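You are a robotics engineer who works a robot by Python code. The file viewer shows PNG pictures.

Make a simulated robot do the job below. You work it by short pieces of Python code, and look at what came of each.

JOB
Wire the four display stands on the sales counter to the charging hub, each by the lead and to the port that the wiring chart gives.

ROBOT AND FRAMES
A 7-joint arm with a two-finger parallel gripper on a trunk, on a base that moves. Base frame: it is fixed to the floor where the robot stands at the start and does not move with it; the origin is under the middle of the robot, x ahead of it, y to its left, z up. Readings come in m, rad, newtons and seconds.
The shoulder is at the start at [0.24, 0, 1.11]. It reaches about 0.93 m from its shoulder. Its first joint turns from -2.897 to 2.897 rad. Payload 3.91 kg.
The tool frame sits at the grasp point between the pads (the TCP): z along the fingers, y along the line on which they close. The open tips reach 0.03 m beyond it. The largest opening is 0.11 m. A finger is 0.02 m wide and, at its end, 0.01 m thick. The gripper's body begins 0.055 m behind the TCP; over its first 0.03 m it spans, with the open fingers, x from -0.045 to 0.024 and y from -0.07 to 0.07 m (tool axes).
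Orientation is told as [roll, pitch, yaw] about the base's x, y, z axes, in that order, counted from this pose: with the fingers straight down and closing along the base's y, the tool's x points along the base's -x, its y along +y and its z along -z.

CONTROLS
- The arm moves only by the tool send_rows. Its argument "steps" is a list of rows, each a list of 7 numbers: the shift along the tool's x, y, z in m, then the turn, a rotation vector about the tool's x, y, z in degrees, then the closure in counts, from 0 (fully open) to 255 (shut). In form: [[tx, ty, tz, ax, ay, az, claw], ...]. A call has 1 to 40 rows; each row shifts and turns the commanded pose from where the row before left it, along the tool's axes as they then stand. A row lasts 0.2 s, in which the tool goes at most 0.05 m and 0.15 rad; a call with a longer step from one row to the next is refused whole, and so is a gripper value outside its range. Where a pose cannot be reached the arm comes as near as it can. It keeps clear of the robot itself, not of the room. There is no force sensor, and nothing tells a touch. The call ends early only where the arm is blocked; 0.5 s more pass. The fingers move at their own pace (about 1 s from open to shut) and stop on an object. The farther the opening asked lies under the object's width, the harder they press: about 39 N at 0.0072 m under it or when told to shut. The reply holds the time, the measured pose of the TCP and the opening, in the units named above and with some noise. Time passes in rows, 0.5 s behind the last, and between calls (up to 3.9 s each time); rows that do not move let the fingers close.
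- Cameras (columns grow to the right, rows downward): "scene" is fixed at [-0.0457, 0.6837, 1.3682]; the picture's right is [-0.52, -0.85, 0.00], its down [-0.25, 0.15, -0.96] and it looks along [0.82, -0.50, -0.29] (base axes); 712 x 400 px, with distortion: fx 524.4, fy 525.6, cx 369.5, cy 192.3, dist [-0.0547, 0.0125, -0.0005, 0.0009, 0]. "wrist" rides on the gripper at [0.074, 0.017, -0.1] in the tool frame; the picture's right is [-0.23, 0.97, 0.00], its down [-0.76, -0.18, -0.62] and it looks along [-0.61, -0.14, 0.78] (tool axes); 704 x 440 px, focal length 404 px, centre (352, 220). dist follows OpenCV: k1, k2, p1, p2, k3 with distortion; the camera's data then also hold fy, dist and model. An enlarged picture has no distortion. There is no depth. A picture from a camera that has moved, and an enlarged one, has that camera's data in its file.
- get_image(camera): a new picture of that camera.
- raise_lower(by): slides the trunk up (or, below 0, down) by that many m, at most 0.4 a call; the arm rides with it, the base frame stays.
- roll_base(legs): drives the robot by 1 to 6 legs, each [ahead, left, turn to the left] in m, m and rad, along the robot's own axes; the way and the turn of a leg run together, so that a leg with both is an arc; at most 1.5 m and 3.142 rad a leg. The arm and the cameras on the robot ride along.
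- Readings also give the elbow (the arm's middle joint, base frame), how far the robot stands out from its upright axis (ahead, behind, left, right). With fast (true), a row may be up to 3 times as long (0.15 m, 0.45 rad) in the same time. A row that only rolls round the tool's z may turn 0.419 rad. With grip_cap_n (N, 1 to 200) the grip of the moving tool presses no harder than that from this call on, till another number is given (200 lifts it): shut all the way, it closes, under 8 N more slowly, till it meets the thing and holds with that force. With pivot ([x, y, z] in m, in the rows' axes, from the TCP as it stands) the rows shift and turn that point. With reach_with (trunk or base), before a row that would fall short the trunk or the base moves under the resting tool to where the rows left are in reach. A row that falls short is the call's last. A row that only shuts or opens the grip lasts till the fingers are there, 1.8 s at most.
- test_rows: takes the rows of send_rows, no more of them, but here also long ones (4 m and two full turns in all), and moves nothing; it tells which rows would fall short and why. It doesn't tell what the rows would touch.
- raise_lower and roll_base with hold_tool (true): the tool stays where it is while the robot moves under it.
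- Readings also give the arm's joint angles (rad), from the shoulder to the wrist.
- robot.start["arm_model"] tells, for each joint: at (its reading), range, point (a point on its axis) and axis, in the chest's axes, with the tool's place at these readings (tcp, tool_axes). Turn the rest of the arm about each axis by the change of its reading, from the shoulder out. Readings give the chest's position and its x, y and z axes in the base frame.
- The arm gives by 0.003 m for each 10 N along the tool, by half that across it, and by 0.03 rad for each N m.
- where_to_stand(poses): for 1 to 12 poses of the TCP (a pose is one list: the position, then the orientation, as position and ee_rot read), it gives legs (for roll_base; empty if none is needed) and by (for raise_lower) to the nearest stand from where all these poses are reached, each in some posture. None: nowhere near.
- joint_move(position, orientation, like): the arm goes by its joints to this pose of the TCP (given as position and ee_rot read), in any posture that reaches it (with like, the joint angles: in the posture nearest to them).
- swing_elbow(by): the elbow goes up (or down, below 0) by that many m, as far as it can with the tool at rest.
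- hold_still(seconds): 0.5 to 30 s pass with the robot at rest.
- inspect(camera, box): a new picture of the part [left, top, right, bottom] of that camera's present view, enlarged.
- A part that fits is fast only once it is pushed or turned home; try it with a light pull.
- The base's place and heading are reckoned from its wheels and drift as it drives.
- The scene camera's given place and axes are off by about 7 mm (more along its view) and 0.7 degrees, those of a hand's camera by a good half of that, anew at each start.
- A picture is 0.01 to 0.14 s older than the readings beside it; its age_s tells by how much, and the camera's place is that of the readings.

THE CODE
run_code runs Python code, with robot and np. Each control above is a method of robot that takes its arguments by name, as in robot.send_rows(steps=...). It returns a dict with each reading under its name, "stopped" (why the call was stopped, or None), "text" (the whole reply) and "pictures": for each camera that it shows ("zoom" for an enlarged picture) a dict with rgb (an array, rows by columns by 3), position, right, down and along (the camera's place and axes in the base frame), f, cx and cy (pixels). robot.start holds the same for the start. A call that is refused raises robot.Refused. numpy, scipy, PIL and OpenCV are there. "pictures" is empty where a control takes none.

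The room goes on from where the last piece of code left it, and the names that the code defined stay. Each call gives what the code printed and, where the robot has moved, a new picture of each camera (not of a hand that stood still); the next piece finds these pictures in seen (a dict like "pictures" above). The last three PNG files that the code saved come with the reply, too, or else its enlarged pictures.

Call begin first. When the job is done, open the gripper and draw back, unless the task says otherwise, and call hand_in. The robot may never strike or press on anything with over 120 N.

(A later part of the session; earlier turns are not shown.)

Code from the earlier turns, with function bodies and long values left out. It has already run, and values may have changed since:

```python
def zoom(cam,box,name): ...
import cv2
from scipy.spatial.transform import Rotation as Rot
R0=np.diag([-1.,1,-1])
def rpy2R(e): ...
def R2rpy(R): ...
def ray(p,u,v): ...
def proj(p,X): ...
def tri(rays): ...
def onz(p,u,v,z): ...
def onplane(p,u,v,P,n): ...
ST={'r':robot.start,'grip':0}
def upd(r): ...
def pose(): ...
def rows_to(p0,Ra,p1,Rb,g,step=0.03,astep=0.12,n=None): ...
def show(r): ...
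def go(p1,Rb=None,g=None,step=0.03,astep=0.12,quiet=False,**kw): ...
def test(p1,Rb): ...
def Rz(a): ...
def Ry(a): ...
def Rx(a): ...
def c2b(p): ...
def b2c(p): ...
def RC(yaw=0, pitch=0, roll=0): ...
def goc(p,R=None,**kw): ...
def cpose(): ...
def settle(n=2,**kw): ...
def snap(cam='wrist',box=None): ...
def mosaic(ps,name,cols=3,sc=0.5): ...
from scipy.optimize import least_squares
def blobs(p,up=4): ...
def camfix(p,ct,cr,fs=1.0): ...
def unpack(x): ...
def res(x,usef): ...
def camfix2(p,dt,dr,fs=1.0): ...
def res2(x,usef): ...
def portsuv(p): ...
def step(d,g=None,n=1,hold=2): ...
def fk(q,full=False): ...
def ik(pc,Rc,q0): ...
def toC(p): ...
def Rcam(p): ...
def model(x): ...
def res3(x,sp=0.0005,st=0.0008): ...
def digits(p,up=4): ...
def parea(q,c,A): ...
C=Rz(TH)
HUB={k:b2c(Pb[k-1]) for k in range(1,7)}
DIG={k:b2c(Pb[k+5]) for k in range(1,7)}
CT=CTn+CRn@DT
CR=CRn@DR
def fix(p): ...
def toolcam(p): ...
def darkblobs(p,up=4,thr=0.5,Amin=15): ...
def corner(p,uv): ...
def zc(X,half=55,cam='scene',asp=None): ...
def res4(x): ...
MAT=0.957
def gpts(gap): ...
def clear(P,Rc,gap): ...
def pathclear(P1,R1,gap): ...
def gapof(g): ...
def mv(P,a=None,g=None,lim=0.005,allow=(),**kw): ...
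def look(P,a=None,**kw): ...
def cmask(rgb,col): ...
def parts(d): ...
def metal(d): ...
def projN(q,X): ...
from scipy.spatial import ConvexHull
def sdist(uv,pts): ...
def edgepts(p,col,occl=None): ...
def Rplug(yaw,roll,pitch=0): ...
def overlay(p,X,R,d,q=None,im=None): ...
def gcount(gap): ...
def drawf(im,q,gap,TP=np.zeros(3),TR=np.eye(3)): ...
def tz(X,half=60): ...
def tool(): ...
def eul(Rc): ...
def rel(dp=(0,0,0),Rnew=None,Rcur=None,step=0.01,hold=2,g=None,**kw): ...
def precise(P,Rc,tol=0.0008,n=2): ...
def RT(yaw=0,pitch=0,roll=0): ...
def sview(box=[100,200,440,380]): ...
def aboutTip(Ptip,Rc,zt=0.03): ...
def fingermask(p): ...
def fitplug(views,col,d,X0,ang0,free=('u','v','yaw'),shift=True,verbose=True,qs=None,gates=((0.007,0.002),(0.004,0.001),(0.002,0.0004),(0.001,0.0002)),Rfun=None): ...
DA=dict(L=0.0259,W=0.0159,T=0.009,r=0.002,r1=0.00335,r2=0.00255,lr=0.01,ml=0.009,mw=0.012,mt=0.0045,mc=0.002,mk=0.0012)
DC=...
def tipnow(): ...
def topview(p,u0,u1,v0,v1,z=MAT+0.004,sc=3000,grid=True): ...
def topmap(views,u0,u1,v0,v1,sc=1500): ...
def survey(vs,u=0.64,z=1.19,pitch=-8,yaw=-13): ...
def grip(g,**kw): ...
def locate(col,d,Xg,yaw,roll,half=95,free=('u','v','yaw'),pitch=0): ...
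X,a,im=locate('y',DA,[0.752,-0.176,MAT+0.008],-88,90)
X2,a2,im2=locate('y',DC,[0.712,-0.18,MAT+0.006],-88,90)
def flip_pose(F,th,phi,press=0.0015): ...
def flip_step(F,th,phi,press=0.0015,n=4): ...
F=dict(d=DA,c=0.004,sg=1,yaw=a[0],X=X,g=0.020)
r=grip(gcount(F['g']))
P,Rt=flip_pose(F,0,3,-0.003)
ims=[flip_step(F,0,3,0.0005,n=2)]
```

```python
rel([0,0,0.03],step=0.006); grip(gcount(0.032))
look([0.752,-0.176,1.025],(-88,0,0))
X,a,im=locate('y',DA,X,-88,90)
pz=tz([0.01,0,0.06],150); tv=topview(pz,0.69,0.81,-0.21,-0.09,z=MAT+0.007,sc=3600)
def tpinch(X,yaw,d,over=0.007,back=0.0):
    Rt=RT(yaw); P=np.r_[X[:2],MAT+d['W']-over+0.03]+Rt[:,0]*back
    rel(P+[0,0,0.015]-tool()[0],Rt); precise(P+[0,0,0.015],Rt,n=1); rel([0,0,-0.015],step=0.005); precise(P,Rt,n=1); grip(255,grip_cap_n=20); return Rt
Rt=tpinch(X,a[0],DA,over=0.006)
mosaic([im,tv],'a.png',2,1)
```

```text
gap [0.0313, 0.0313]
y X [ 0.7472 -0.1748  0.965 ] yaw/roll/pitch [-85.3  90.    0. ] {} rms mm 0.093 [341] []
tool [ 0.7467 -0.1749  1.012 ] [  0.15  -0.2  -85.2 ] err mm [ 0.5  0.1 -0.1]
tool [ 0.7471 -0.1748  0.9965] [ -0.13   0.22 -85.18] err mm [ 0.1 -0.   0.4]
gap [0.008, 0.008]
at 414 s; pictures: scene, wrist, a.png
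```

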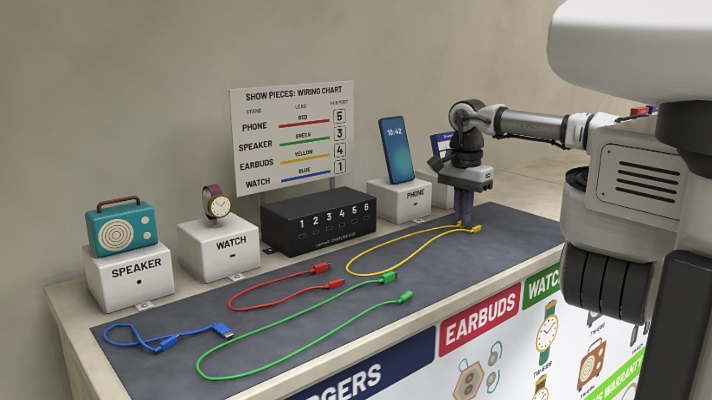

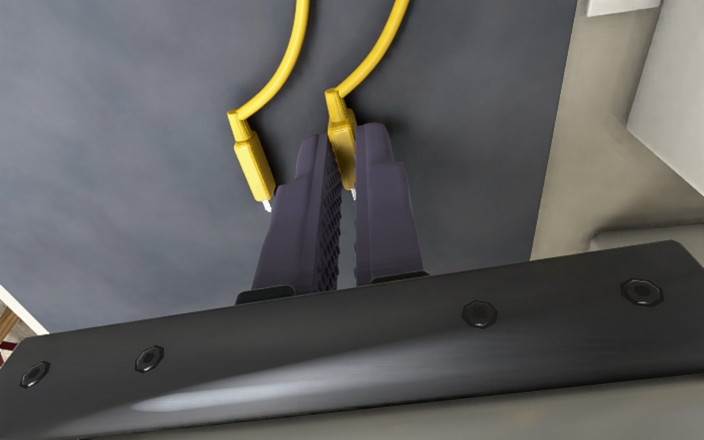

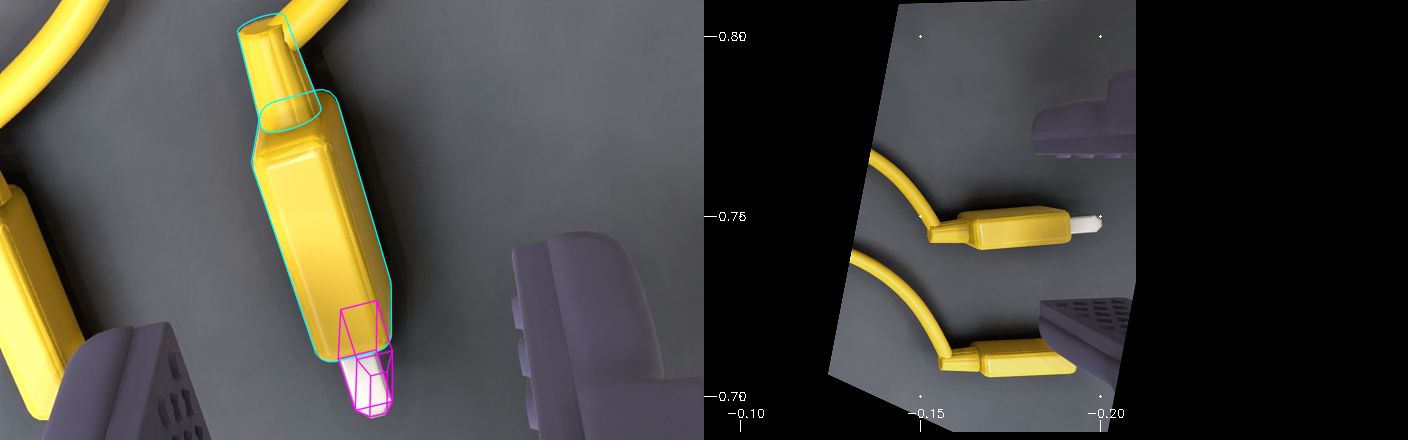

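```python
def relp(piv,dp,Rnew,**kw):
    "turn to Rnew about tool point piv while shifting that point by dp (counter axes)"
    Ra=C.T@pose()[1]; n=max(2,int(np.ceil(Rot.from_matrix(Ra.T@Rnew).magnitude()/kw.get('astep',0.07))),int(np.ceil(np.linalg.norm(dp)/kw.get('step',0.008))))
    rv=Rot.from_matrix(Ra.T@Rnew).as_rotvec(); rows=[]; Pa=np.zeros(3); Rp=Ra; piv=np.array(piv,float)
    for i in range(1,n+1):
        Rb=Ra@Rot.from_rotvec(rv*i/n).as_matrix(); Pb=Ra@piv+np.array(dp)*i/n-Rb@piv
        rows+=rows_to(Pa,Rp,Pb,Rb,ST['grip'],n=1); Pa,Rp=Pb,Rb
    rows+=[[0,0,0,0,0,0,ST['grip']]]*kw.get('hold',2)
    for i in range(0,len(rows),40):
        r=upd(robot.send_rows(steps=rows[i:i+40]))
        if r['stopped']: print('STOPPED',r['stopped']); break
    return r
piv=[0.022,0,0.032]
def shots(half=40):
    t=tipnow(); return [tz([0.02,0.0,0.035],130),zc(t+[0,0.02,0],half)]
rel([0,0,0.004],step=0.004); relp(piv,[0,0,0],RT(-50)); ims=shots()
relp(piv,[0,0,0.003],RT(-50,0,40)); ims+=shots()
mosaic(ims,'a.png',2,1)
```

```text
at 419 s; pictures: scene, wrist, a.png
```

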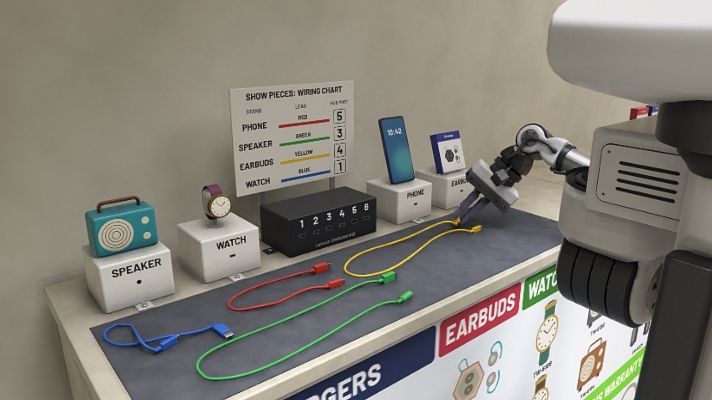

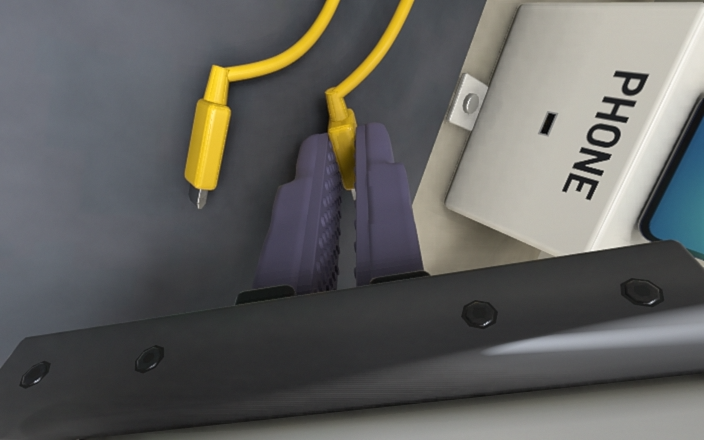

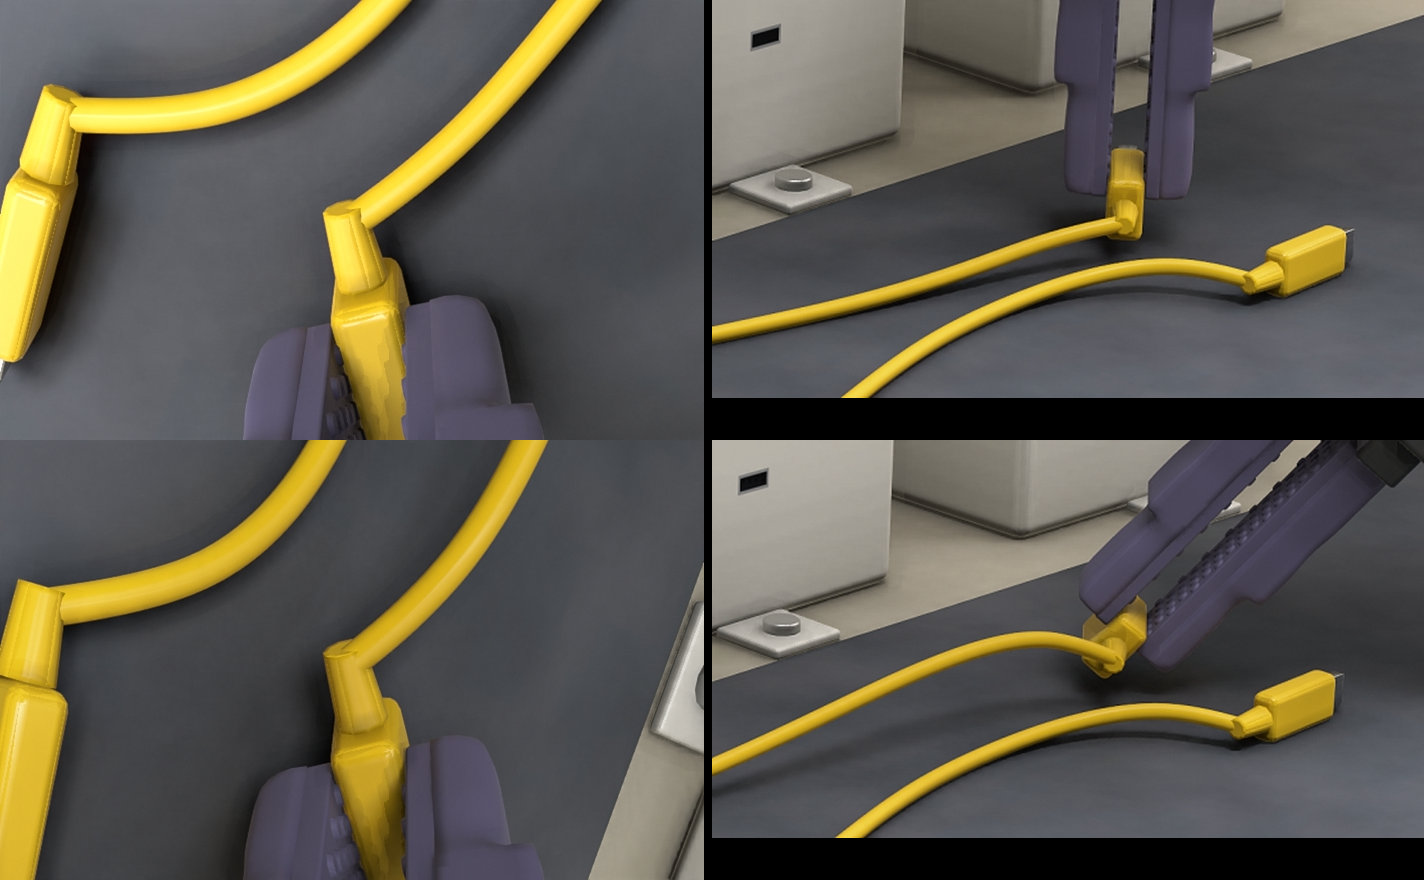

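```python
relp(piv,[0,0,-0.003],RT(-50)); relp(piv,[-0.003,0,0],RT(-85)); t=tipnow(); rel([0,0,MAT+0.010-t[2]],step=0.003); grip(gcount(0.03))
rel([0,0,0.028],step=0.007); tool()
X,a,im=locate('y',DA,[0.744,-0.175,MAT+0.008],-85,90)
def roll_pose(F,th,phi,press):
    "shut fingertips riding on the plug's top corners; sg=+1 rolls toward tool -y"
    W,T,sg=F['d']['W'],F['d']['T'],F['sg']; t=np.radians(th); f=np.radians(phi)
    L=np.array([T/2+W*np.sin(t),W*np.cos(t)]); Tc=np.array([T/2-T*np.cos(t)+W*np.sin(t),W*np.cos(t)+T*np.sin(t)])
    e=np.array([np.cos(f),-np.sin(f)]); nrm=np.array([np.sin(f),np.cos(f)])
    cpt=Tc+e*F['off']; cpt=cpt+nrm*max(0,(L-cpt)@nrm)
    R_=RT(F['yaw'],0,sg*phi); sdir=-sg*RT(F['yaw'])[:,1]
    B=np.r_[F['X'][:2],MAT]+sdir*cpt[0]+[0,0,cpt[1]-press]+RT(F['yaw'])[:,0]*F.get('back',0.001)
    return B-R_@[0,0,0.03],R_
def roll_step(F,th,phi,press=0.001,n=4,shot=True):
    th0,phi0,pr0=F['st']; rows=[]; Pa,Ra=roll_pose(F,th0,phi0,pr0)
    for i in range(1,n+1):
        f=i/n; Pb,Rb=roll_pose(F,th0+(th-th0)*f,phi0+(phi-phi0)*f,pr0+(press-pr0)*f)
        rows+=rows_to(Pa,Ra,Pb,Rb,ST['grip'],n=1); Pa,Ra=Pb,Rb
    r=upd(robot.send_rows(steps=rows+[[0,0,0,0,0,0,ST['grip']]])); F['st']=(th,phi,press)
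    TP,TR=tool(); print('th',th,'tool err mm',np.round((TP-Pb)*1e3,1),r['stopped'])
    if shot: return zc(F['X']+[0,0.01,0],32)
F=dict(d=DA,sg=-1,yaw=a[0],X=X,off=0.002)
for th,phi in((0,13),(25,13),(45,8),(90,0)):
    print([(k,round(v,4)) for k,v in sorted(clear(*roll_pose(F,th,phi,0.001),0).items(),key=lambda a:a[1])[:3]])
grip(255)
P,Rt=roll_pose(F,0,13,-0.012); mv(P,Rt); settle(); precise(P,Rt,n=1)
P,Rt=roll_pose(F,0,13,-0.003); rel([0,0,-0.009],step=0.003); precise(P,Rt,n=1); F['st']=(0,13,-0.003)
ims=[roll_step(F,0,13,0.001,n=2)]
for th,phi in((20,13),(40,9),(60,4),(80,0),(90,0)): ims.append(roll_step(F,th,phi))
mosaic(ims,'a.png',3,0.7)
```

```text
gap [0.03, 0.03]
y X [ 0.7437 -0.1735  0.965 ] yaw/roll/pitch [-84.6  90.    0. ] {} rms mm 0.094 [337] []
[(('finger', 'mat'), np.float64(0.0142)), (('body', 'phone'), np.float64(0.0223)), (('body', 'ear'), np.float64(0.0313))]
[(('finger', 'mat'), np.float64(0.0145)), (('body', 'phone'), np.float64(0.0162)), (('body', 'ear'), np.float64(0.0286))]
[(('finger', 'mat'), np.float64(0.0149)), (('body', 'phone'), np.float64(0.0207)), (('body', 'ear'), np.float64(0.0314))]
[(('finger', 'mat'), np.float64(0.008)), (('body', 'phone'), np.float64(0.0225)), (('body', 'ear'), np.float64(0.0326))]
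gap [0.0, 0.0]
tool [ 0.7484 -0.1719  1.0154] [-13.2   -0.2  -84.85] err mm [-0.2 -0.1  0.3]
tool [ 0.749  -0.173   1.0063] [-12.78   0.09 -84.87] err mm [-0.8  1.   0.4]
th 0 tool err mm [-0.4  0.7  0.9] None
th 20 tool err mm [-0.9 -1.   0.4] None
th 40 tool err mm [ 1.  -0.5 -0.2] None
th 60 tool err mm [-0.8  1.7  1.2] None
th 80 tool err mm [0.4 0.5 0.4] None
th 90 tool err mm [-0.   0.2  1. ] None
at 441 s; pictures: scene, wrist, a.png
```

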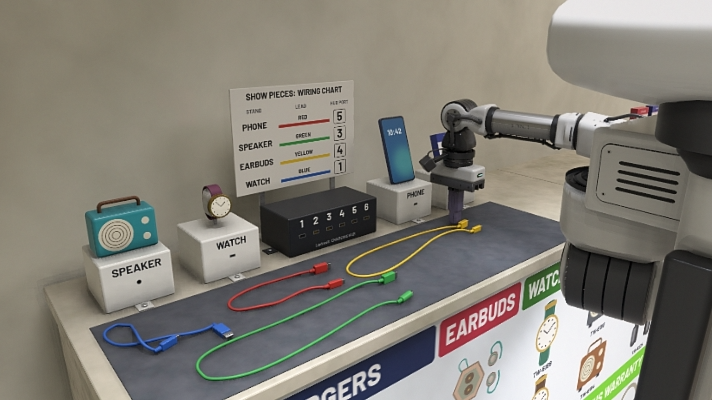

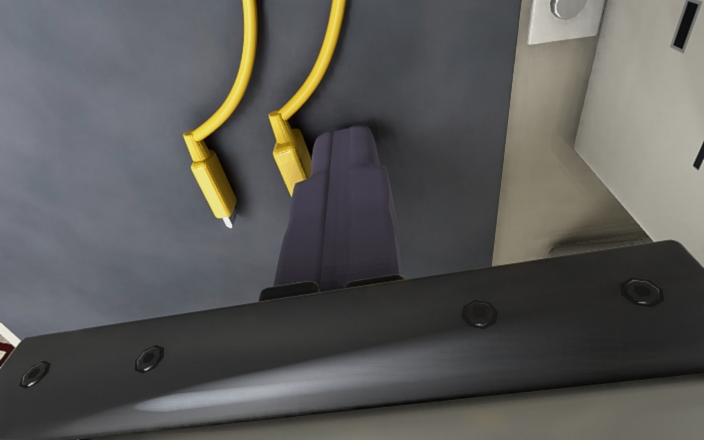

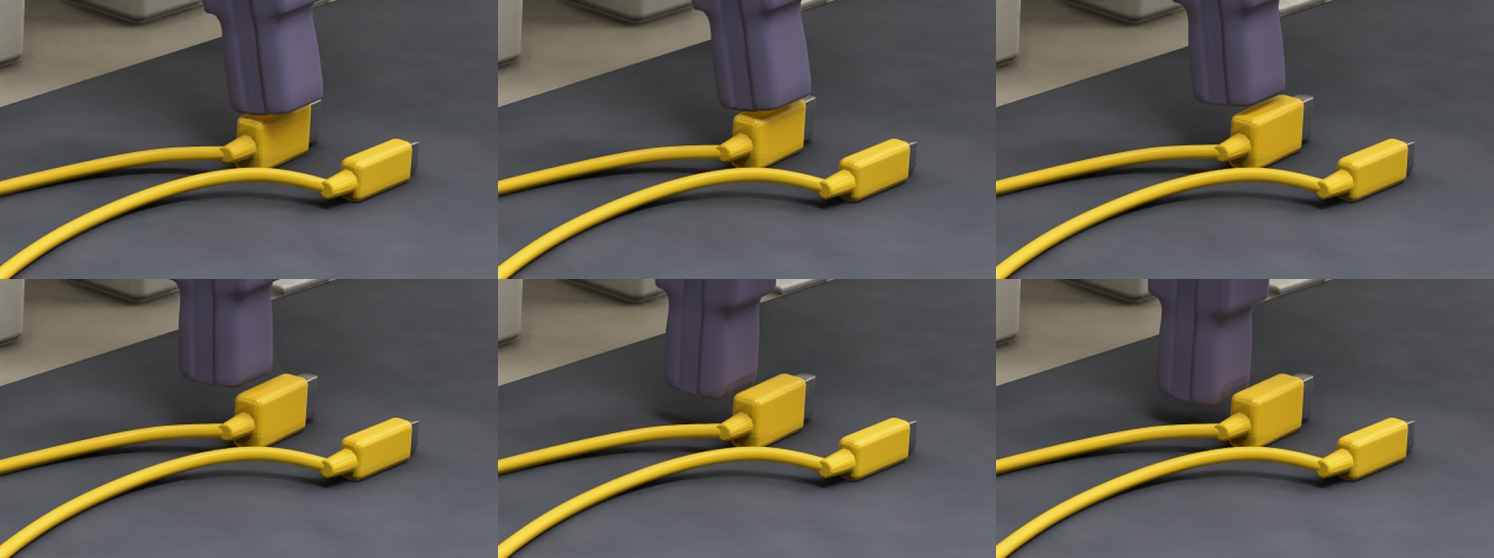

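```python
rel([0,0,0.016],step=0.006)
P,Rt=roll_pose(F,0,13,-0.008); rel(P-tool()[0],Rt,step=0.006); precise(P,Rt,n=1); F['st']=(0,13,-0.008)
ims=[roll_step(F,0,13,0.0027,n=4)]
for th,phi in((20,13),(35,11)): ims.append(roll_step(F,th,phi,0.0027))
mosaic(ims,'a.png',3,0.7)
```

```text
tool [ 0.749  -0.1718  1.0113] [-13.25   0.26 -84.55] err mm [-0.7 -0.2  0.4]
th 0 tool err mm [ 0.5 -0.1  2.5] None
th 20 tool err mm [-0.8 -0.1  2.3] None
th 35 tool err mm [ 0.2 -0.6  2.8] None
at 448 s; pictures: scene, wrist, a.png
```

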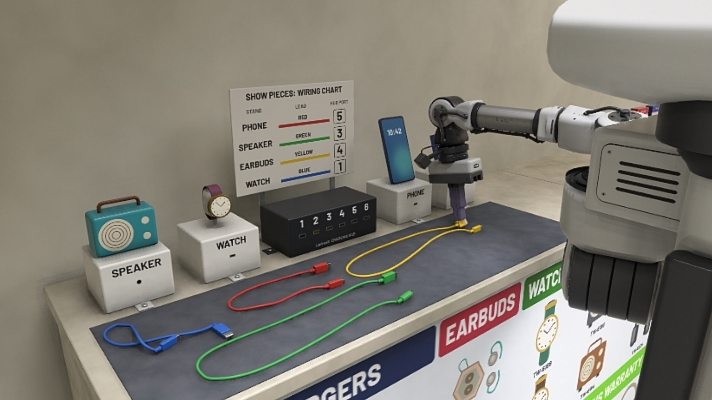

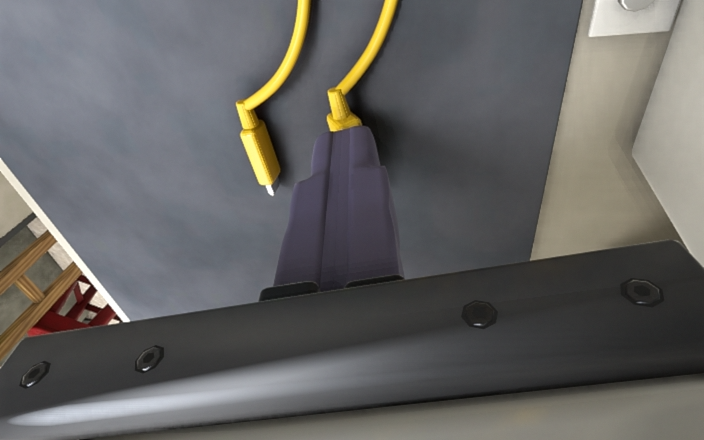

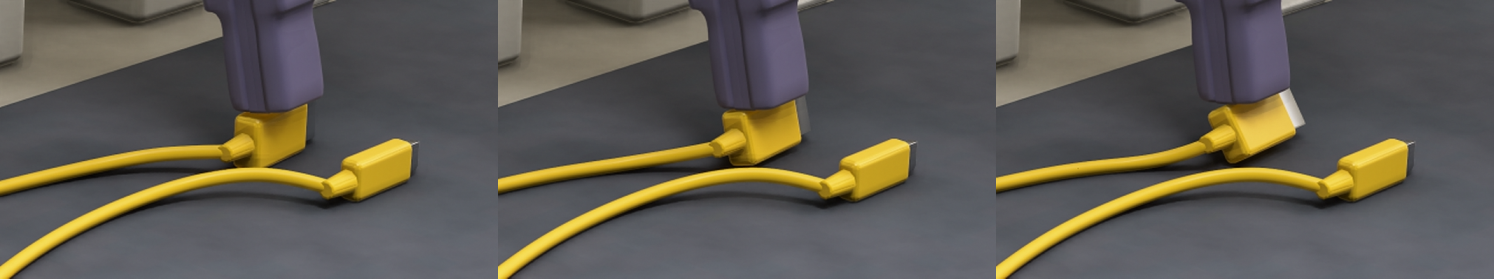

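```python
ims=[]
for th,phi in((55,6),(72,2),(90,0)): ims.append(roll_step(F,th,phi,0.0027))
settle(10)
for dz in(5,5,15):
    rel([0,0,dz*1e-3],step=0.002); ims.append(zc(F['X']+[0,0.01,0],32))
mosaic(ims,'a.png',3,0.7)
```

```text
th 55 tool err mm [1.1 0.1 1.6] None
th 72 tool err mm [ 1.4 -0.5  0.4] None
th 90 tool err mm [-0.8 -0.5  2.7] None
at 458 s; pictures: scene, wrist, a.png
```

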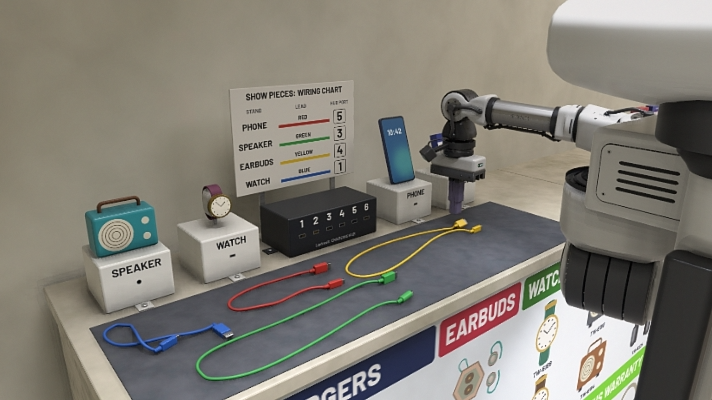

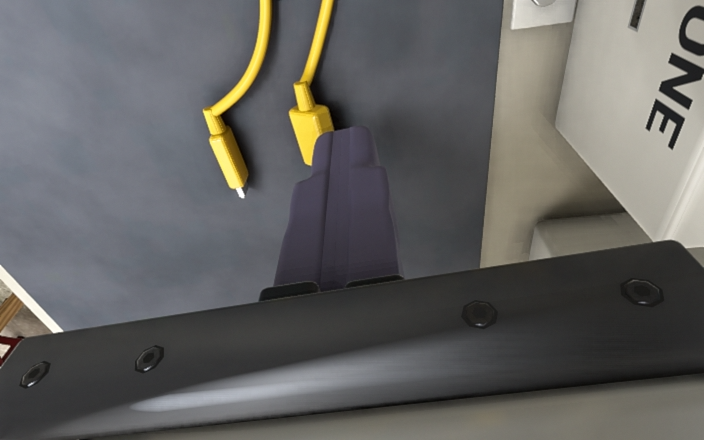

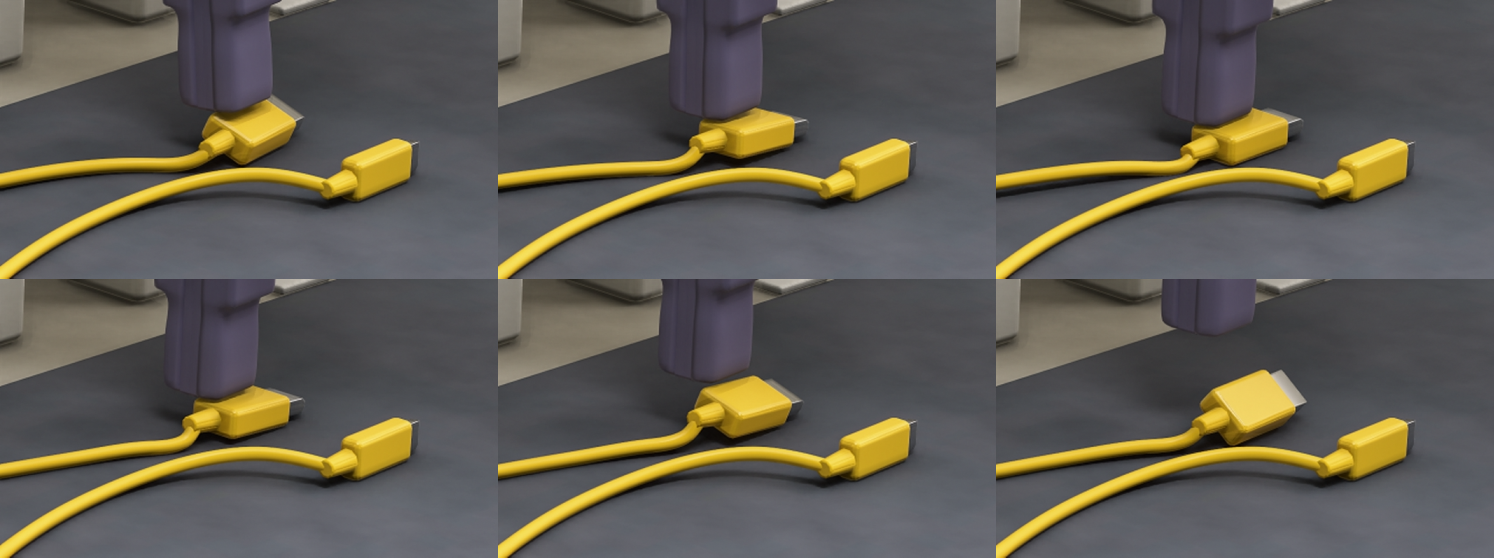

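```python
def full(col,d,Xg,ang,half=80,sc=True):
    "six-axis fit from the wrist and scene pictures"
    tool(); v=[zc(np.array(Xg),half,'wrist')]+([zc(np.array(Xg),30)] if sc else [])
    X,a,_=fitplug(v,col,d,np.array(Xg,float),ang,free=('u','v','z','yaw','roll','pitch'))
    return X,a,[overlay(p,X,Rplug(*a),d) for p in v]
grip(gcount(0.04)); rel(-F_y*0 if False else [-0.011,0,0])
X,a,ims=full('y',DA,[0.752,-0.1735,MAT+0.009],[-85,40,0])
mosaic(ims,'a.png',2,1)
```

```text
gap [0.0401, 0.0401]
y X [ 0.7494 -0.1726  0.965 ] yaw/roll/pitch [-86.   38.3  -0.2] {} rms mm 0.085 [427, 159] [1.7 0.6]
at 461 s; pictures: scene, wrist, a.png
```

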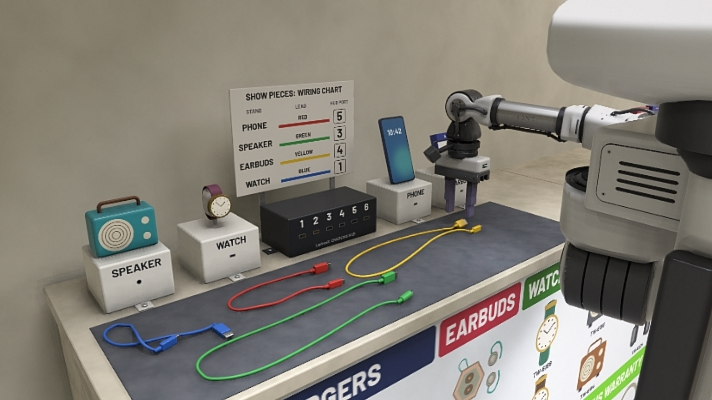

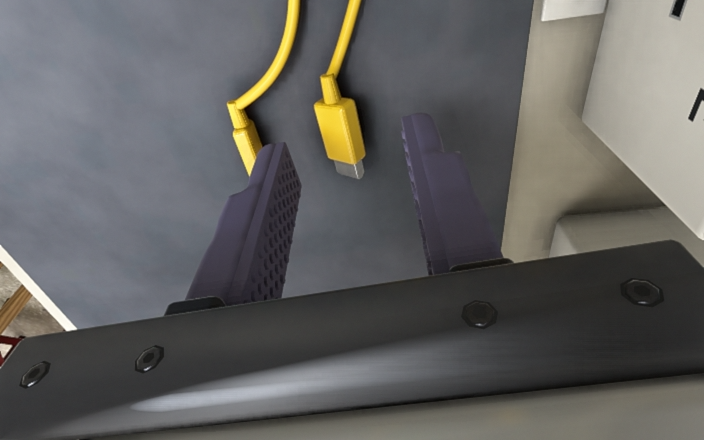

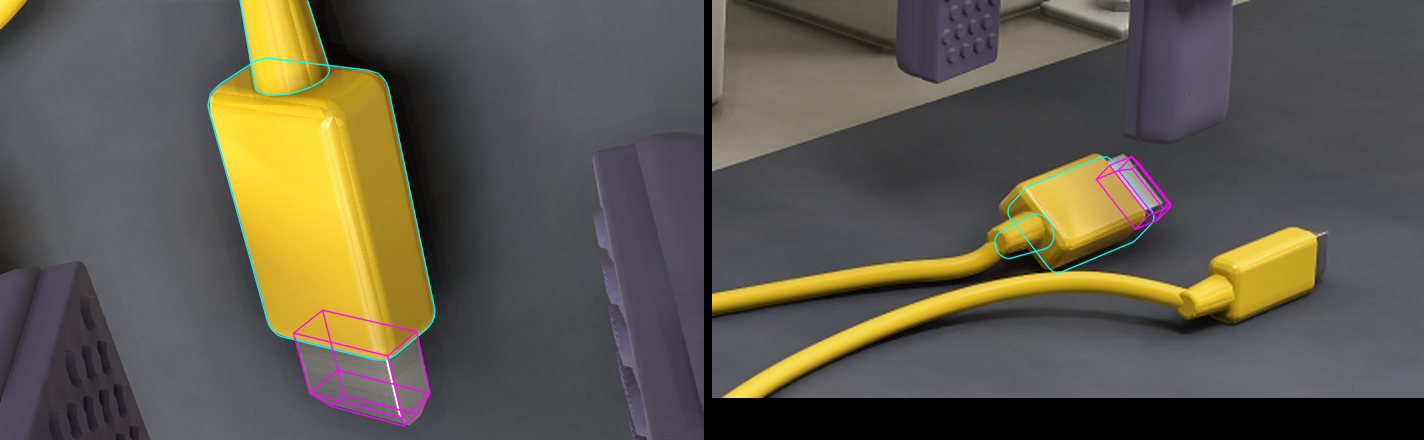

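```python
grip(255)
F['X']=X-RT(a[0])[:,1]*0.0072; F['X'][2]=MAT+0.008; F['yaw']=a[0]; F['off']=-0.001
P,Rt=roll_pose(F,52,0,-0.004); rel(P-tool()[0],Rt,step=0.005); F['st']=(52,0,-0.004)
roll_step(F,52,0,0.001,shot=False); ims=[roll_step(F,90,0,0.002,n=6)]
upd(robot.hold_still(seconds=25))
rel([0,0,0.012],step=0.002); rel([-0.008,0,0.015]); grip(gcount(0.04))
X,a,im=full('y',DA,X,a); mosaic(ims+im,'a.png',3,0.7)
```

```text
gap [0.0002, 0.0002]
th 52 tool err mm [0.8 0.6 1.2] None
th 90 tool err mm [0.4 0.  1.5] None
gap [0.0401, 0.0401]
y X [ 0.7494 -0.1724  0.964 ] yaw/roll/pitch [-86.   29.3   0.5] {} rms mm 0.077 [426, 128] [1.1 0.4]
at 497 s; pictures: scene, wrist, a.png
```

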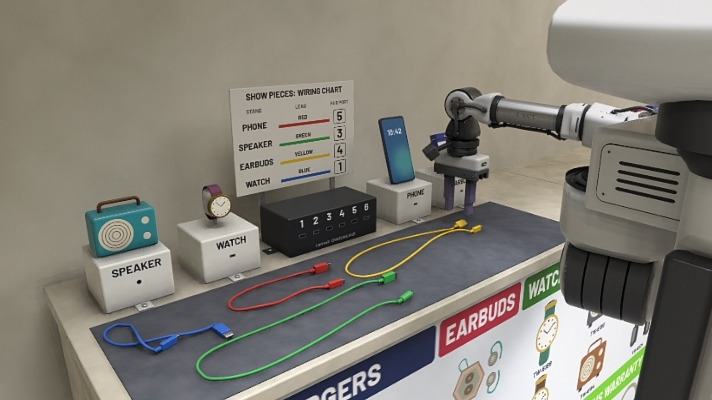

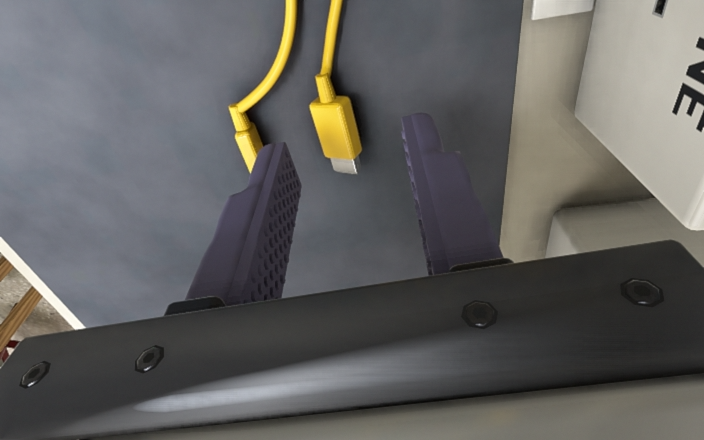

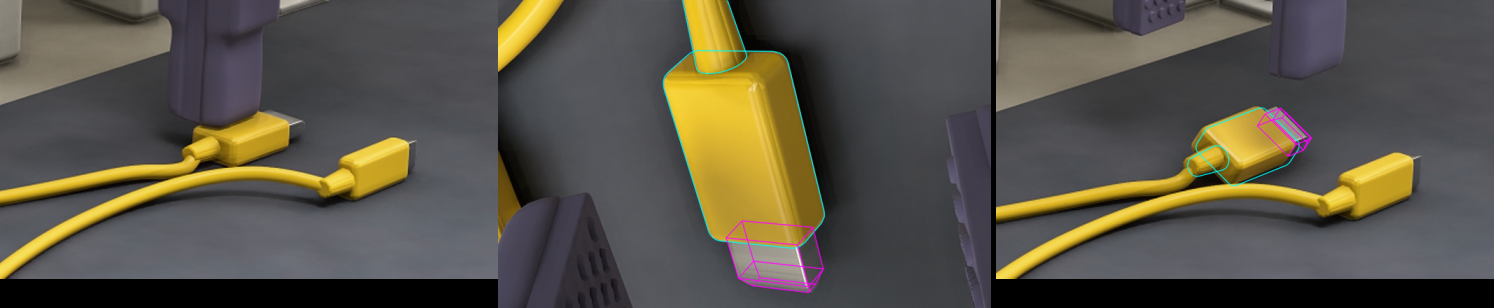

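```python
def wapproach(X,a,d,phi,gap,back=0.002,clr=0.001):
    Rt=RT(a[0],0,phi); zt=MAT+clr+(gap/2+0.008)*abs(np.sin(np.radians(phi)))
    tip=X+RT(a[0])[:,0]*back; tip=tip+Rt[:,2]*(zt-tip[2])/Rt[2,2]
    print('tip below centre mm',round((tip-X)@Rt[:,2]*1e3,1))
    P=aboutTip(tip,Rt); grip(gcount(gap))
    rel(P-Rt[:,2]*0.015-tool()[0],Rt,step=0.007); precise(P-Rt[:,2]*0.015,Rt,n=1)
    rel(Rt[:,2]*0.015,step=0.004); precise(P,Rt,n=1); return P,Rt
P,Rt=wapproach(X,a,DA,19,0.0215)
ims=[tz([0,0,0.03],70),zc(X,30)]
grip(255,grip_cap_n=4); ims+=[tz([0,0,0.03],70),zc(X,30)]
mosaic(ims,'a.png',2,0.9)
```

```text
tip below centre mm -0.1
gap [0.022, 0.022]
tool [ 0.7341 -0.1703  1.0052] [ 19.02  -0.06 -86.04] err mm [ 0.5 -1.1  1.5]
tool [ 0.7383 -0.1712  0.9917] [ 18.9    0.11 -86.  ] err mm [1.2 0.1 0.8]
gap [0.0161, 0.016]
at 505 s; pictures: scene, wrist, a.png
```

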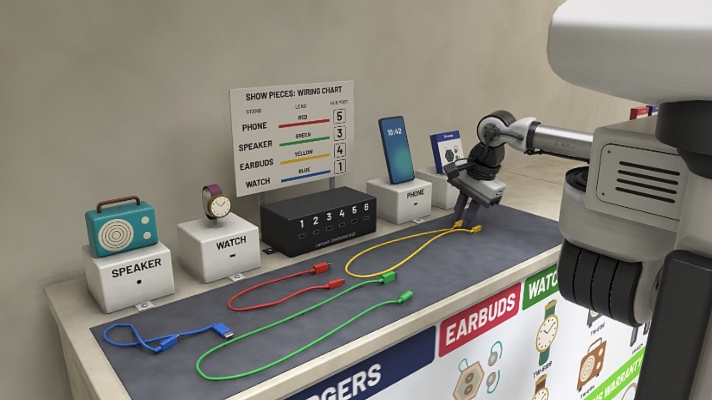

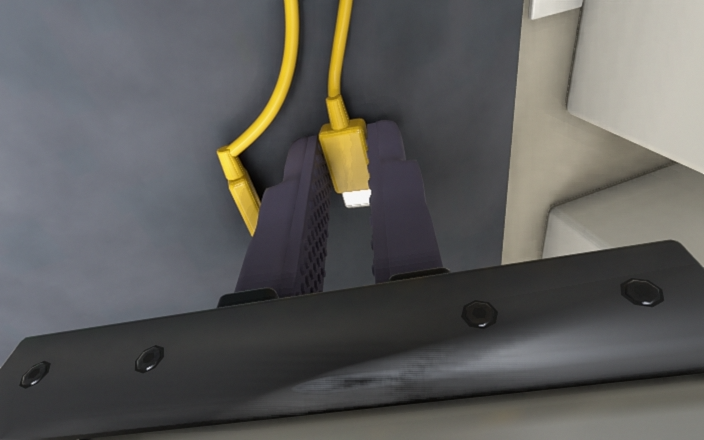

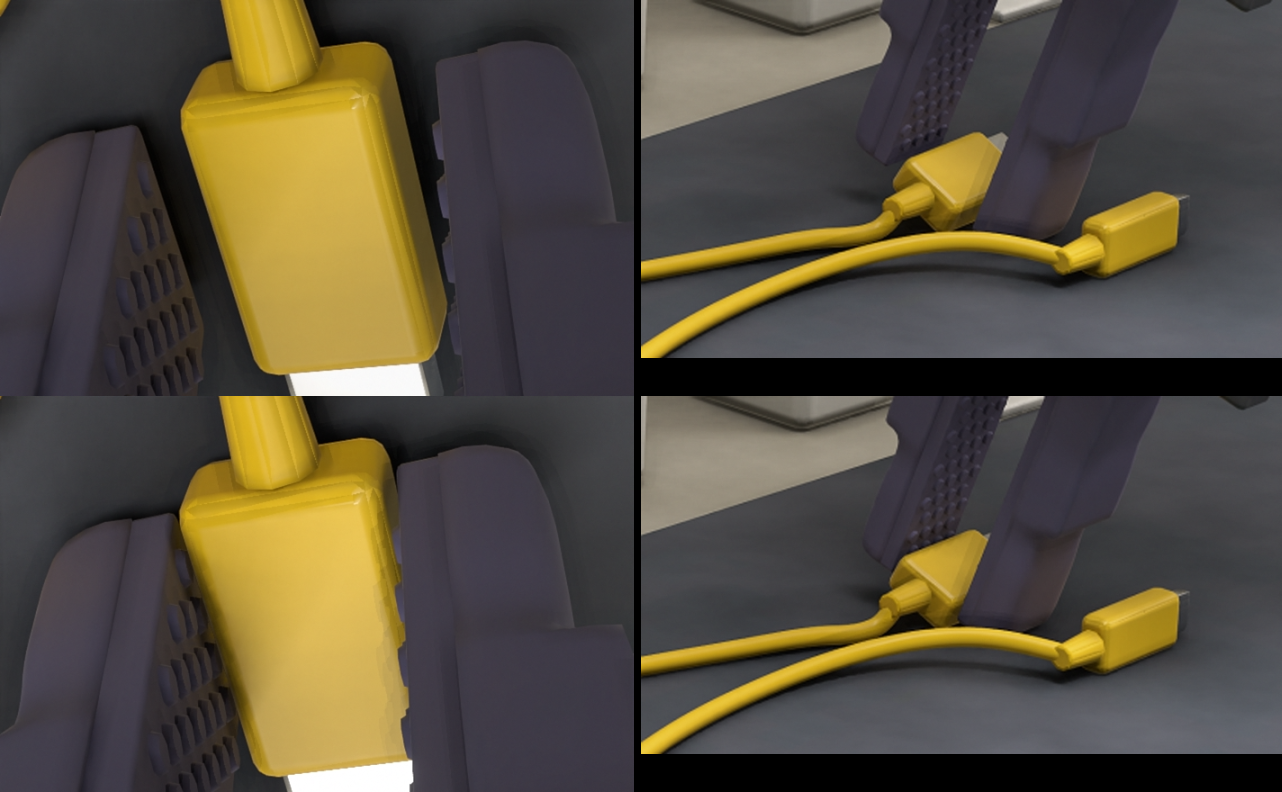

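```python
def kcam(p):
    q=dict(p); q['cx']=p['cx']-0.5;q['cy']=p['cy']-0.5; q['position']=R0@CT; q['right'],q['down'],q['along']=(R0@CR).T; return q
def inhand(col,d,Xk=(0.002,0,-0.028),ak=(0,0,0),free=('u','v','z','yaw','roll','pitch')):
    if 'w' not in ST: tool()
    p=tz([-0.003,0,0.028],72); q=kcam(p)
    Xk,ak,_=fitplug([p],col,d,np.array(Xk,float),list(ak),free=free,qs=[q],gates=((0.003,0.001),(0.002,0.0004),(0.001,0.0002),(0.0005,0.0001)))
    return Xk,ak,overlay(p,Xk,Rplug(*ak),d,q=q),p
yawp=a[0]
relp([0,0,0.03],[0,0,0.0],RT(yawp)); t=tipnow(); print(t[2]-MAT)
rel([0,0,MAT+0.0015-t[2]],step=0.0015); t=tipnow(); print(t[2]-MAT, ST['r']['finger_gap'])
s1=zc(t,30)
grip(255,grip_cap_n=200)
rel([0,0,0.03],step=0.006); t=tipnow()
Xk,ak,im,pk=inhand('y',DA)
mosaic([s1,im,zc(t,30)],'a.png',2,1)
```

```text
0.005158592200011691
0.0024364030217947086 0.0157
gap [0.0147, 0.0147]
y X [ 0.0019 -0.0006 -0.0295] yaw/roll/pitch [ 0.5 -0.2  3.1] {} rms mm 0.195 [309] []
at 511 s; pictures: scene, wrist, a.png
```

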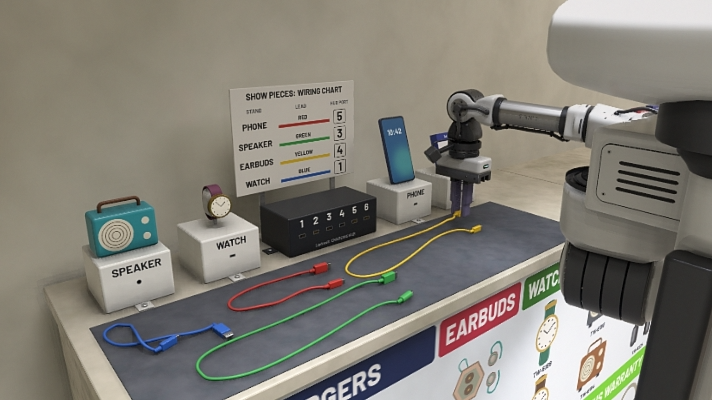

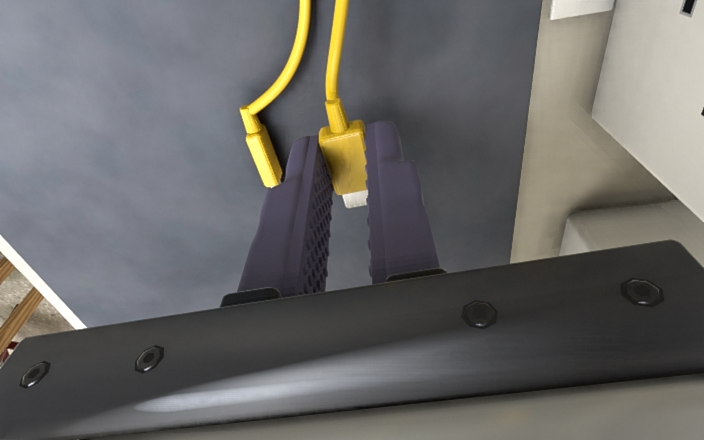

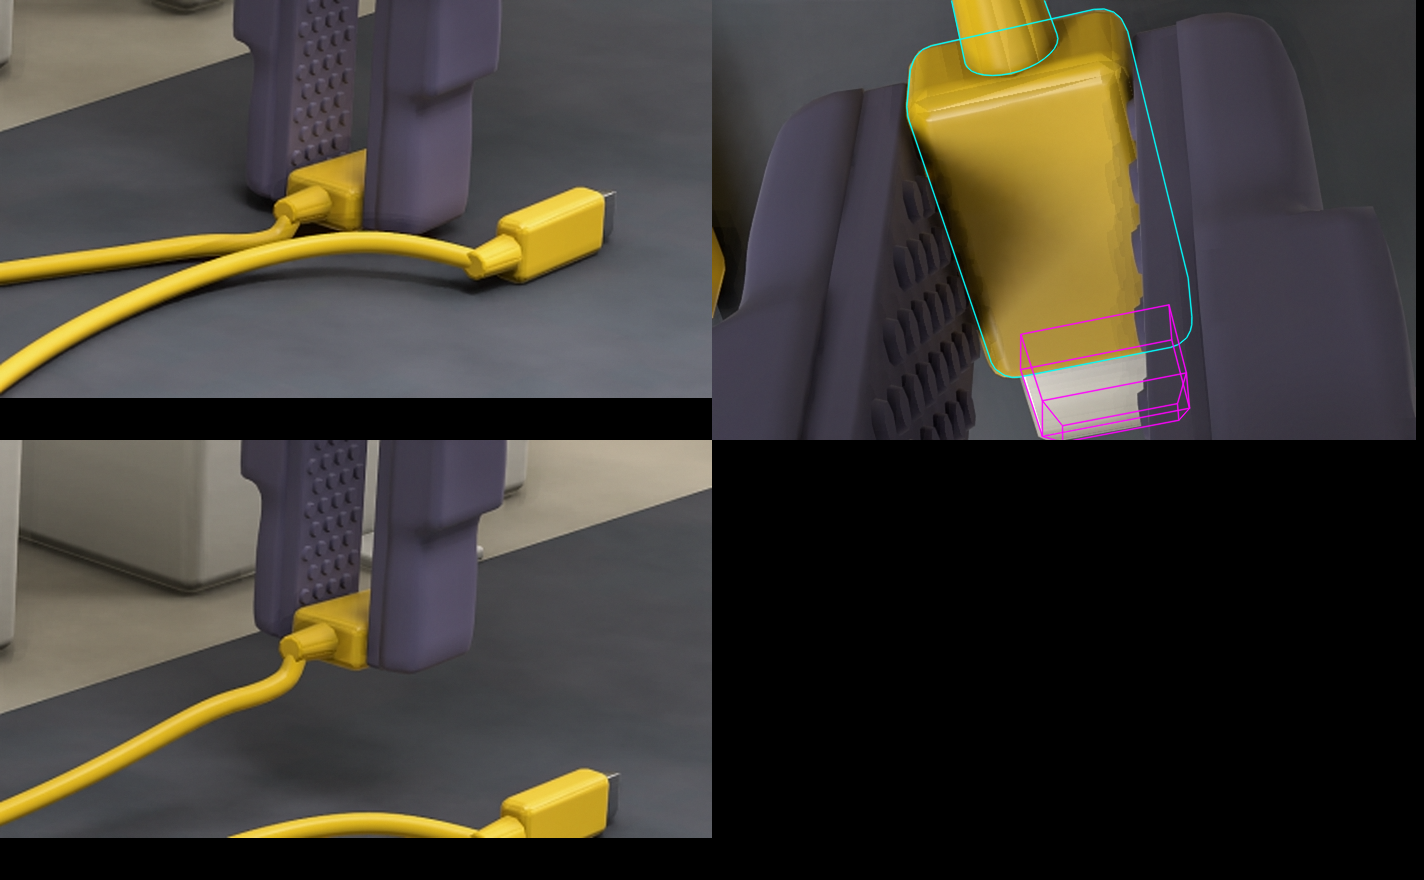

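```python
ims=[]
for tip,yw in(([0.765,-0.13,1.04],-70),([0.775,-0.05,1.06],-45),([0.785,0.02,1.05],-20),([0.795,0.078,1.02],0)):
    Rt=RT(yw); mv(aboutTip(tip,Rt),Rt,step=0.012,astep=0.08); settle(); ims.append(sview([270,170,530,330]))
mosaic(ims,'a.png',2,0.9)
```

```text
at 520 s; pictures: scene, wrist, a.png
```

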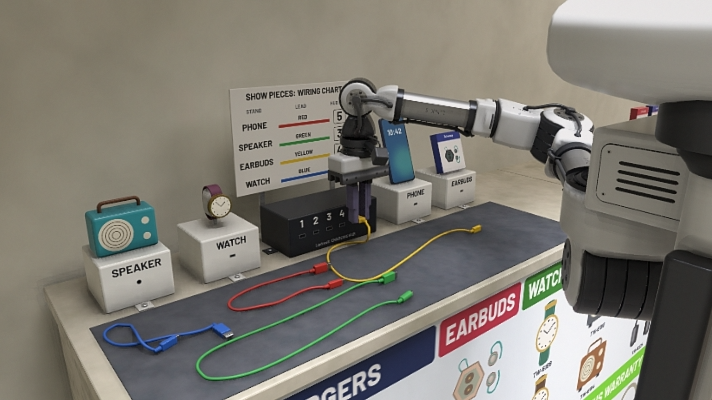

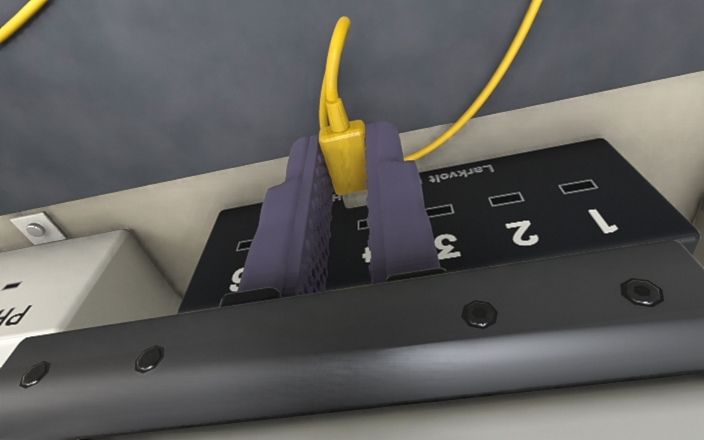

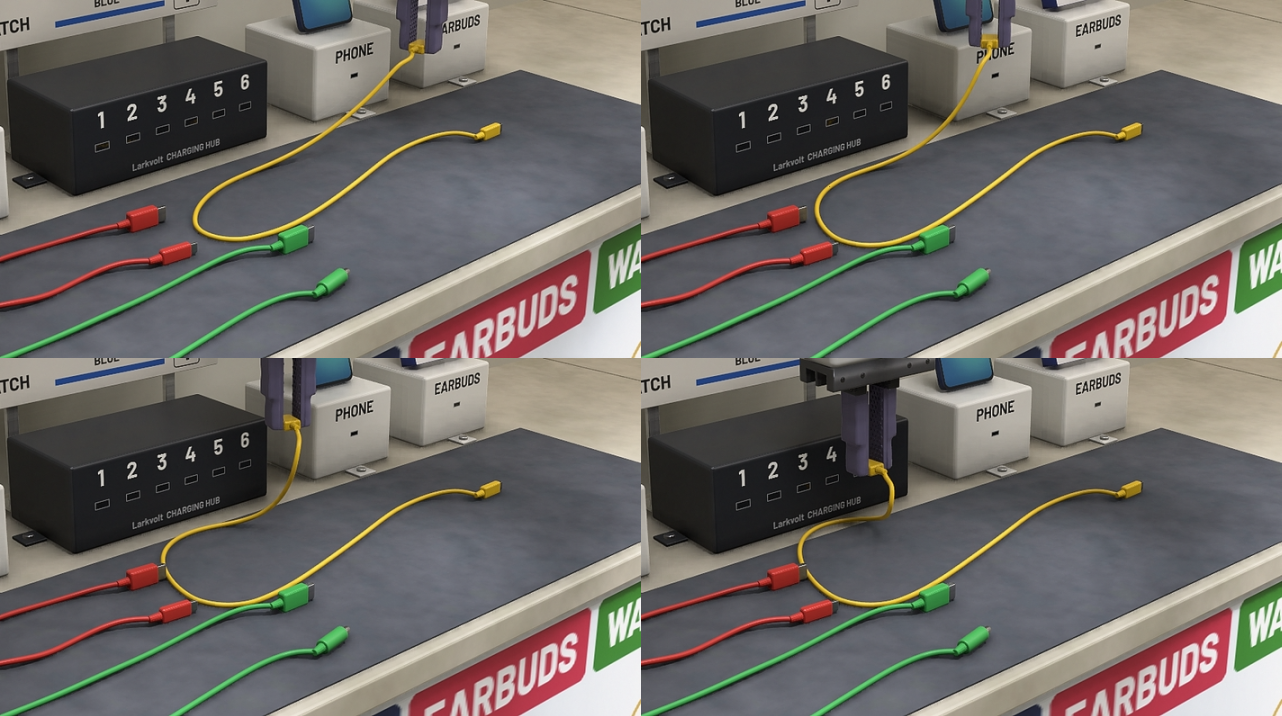

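```python
_fm=fingermask
def geomask(p,gap):
    q=toolcam(p); m=np.zeros(p['rgb'].shape[:2],np.uint8)
    for s in(-1,1):
        B=np.array([[x,s*y,z] for x in(-.0105,.0105) for y in(gap/2-0.0011,gap/2+0.012) for z in(-0.03,0.0305)]); uv=projN(q,B); h=ConvexHull(uv)
        cv2.fillPoly(m,[np.int32(uv[h.vertices])],1)
    return m>0
def fingermask(p): return p['occ'] if 'occ' in p else _fm(p)
def inhand(col,d,Xk=(0.002,-0.0004,-0.028),ak=(0,0,0),free=('u','v','z','yaw','roll','pitch'),p=None,verbose=True):
    if p is None: p=tz([-0.0005,0,0.028],84); p['occ']=geomask(p,ST['r']['finger_gap'])
    q=kcam(p)
    Xk,ak,_=fitplug([p],col,d,np.array(Xk,float),list(ak),free=free,qs=[q],gates=((0.003,0.001),(0.002,0.0004),(0.001,0.0002),(0.0005,0.0001)),verbose=verbose)
    im=overlay(p,Xk,Rplug(*ak),d,q=q)
    for x,y in edgepts(p,col,p['occ']): im[int(y),int(x)]=(255,0,0)
    return Xk,ak,im,p
tool()
Xk,ak,im,pk=inhand('y',DA)
Xk2,ak2,im2,_=inhand('y',DA,free=('u','v','z'),p=pk)
Xk3,ak3,im3,_=inhand('y',DA,free=('u','v','z','pitch'),p=pk)
def hubfeat(p):
    q=fix(p); out=[]
    for typ,BB in((0,[b for b in blobs(p) if b['sol']>0.93]),(1,digits(p))):
        for b in BB:
            X,A=parea(q,b['c'],b['A'])
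            for k in range(1,7):
                T=(HUB,DIG)[typ][k]; A0=123 if typ==0 else [58.8,97,99.2,85.8,103.7,104.6][k-1]
                if np.linalg.norm(X[1:]-T[1:])<0.006 and abs(A/A0-1)<(0.16 if typ==0 else 0.1): out.append((T,b['c'],('p','d')[typ]+str(k)))
    return out
def refine(p,feats,sp=0.0005,sr=0.0007,spx=0.15):
    q0=fix(p); R_=Rcam(q0)
    def mk(x):
        q=dict(q0); q['position']=q0['position']+x[:3]; R=Rot.from_rotvec(x[3:]).as_matrix()@R_; q['right'],q['down'],q['along']=R.T
        q['TR']=R@CR.T; q['TP']=q['position']-q['TR']@CT; return q
    Xs=np.array([f[0] for f in feats]); U=np.array([f[1] for f in feats])
    s=least_squares(lambda x:np.r_[((projN(mk(x),Xs)-U)/spx).ravel(),x[:3]/sp,x[3:]/sr],np.zeros(6),x_scale=0.001,loss='soft_l1')
    q=mk(s.x); q['dx']=s.x; q['rpx']=np.sqrt(np.mean(s.fun[:-6]**2))*spx; return q
ft=hubfeat(ST['w']); q=refine(ST['w'],ft); print([f[2] for f in ft],q['dx'],q['rpx'],q['TP'],eul(q['TR']))
mosaic([im,im2],'a.png',2,1)
```

```text
y X [ 0.0003 -0.0004 -0.0265] yaw/roll/pitch [-1.1 -0.3  6.3] {} rms mm 0.11 [121] []
y X [ 0.0027 -0.0009 -0.031 ] yaw/roll/pitch [0. 0. 0.] {} rms mm 0.088 [118] []
y X [ 0.0008 -0.0002 -0.0275] yaw/roll/pitch [0.  0.  5.7] {} rms mm 0.08 [118] []
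['p1', 'p2'] [-0.0002  0.      0.0002  0.      0.      0.0001] 0.05637473257914872 [0.796  0.0796 1.0495] [ 0.0427 -0.1447 -0.038 ]
at 520 s; pictures: a.png
```

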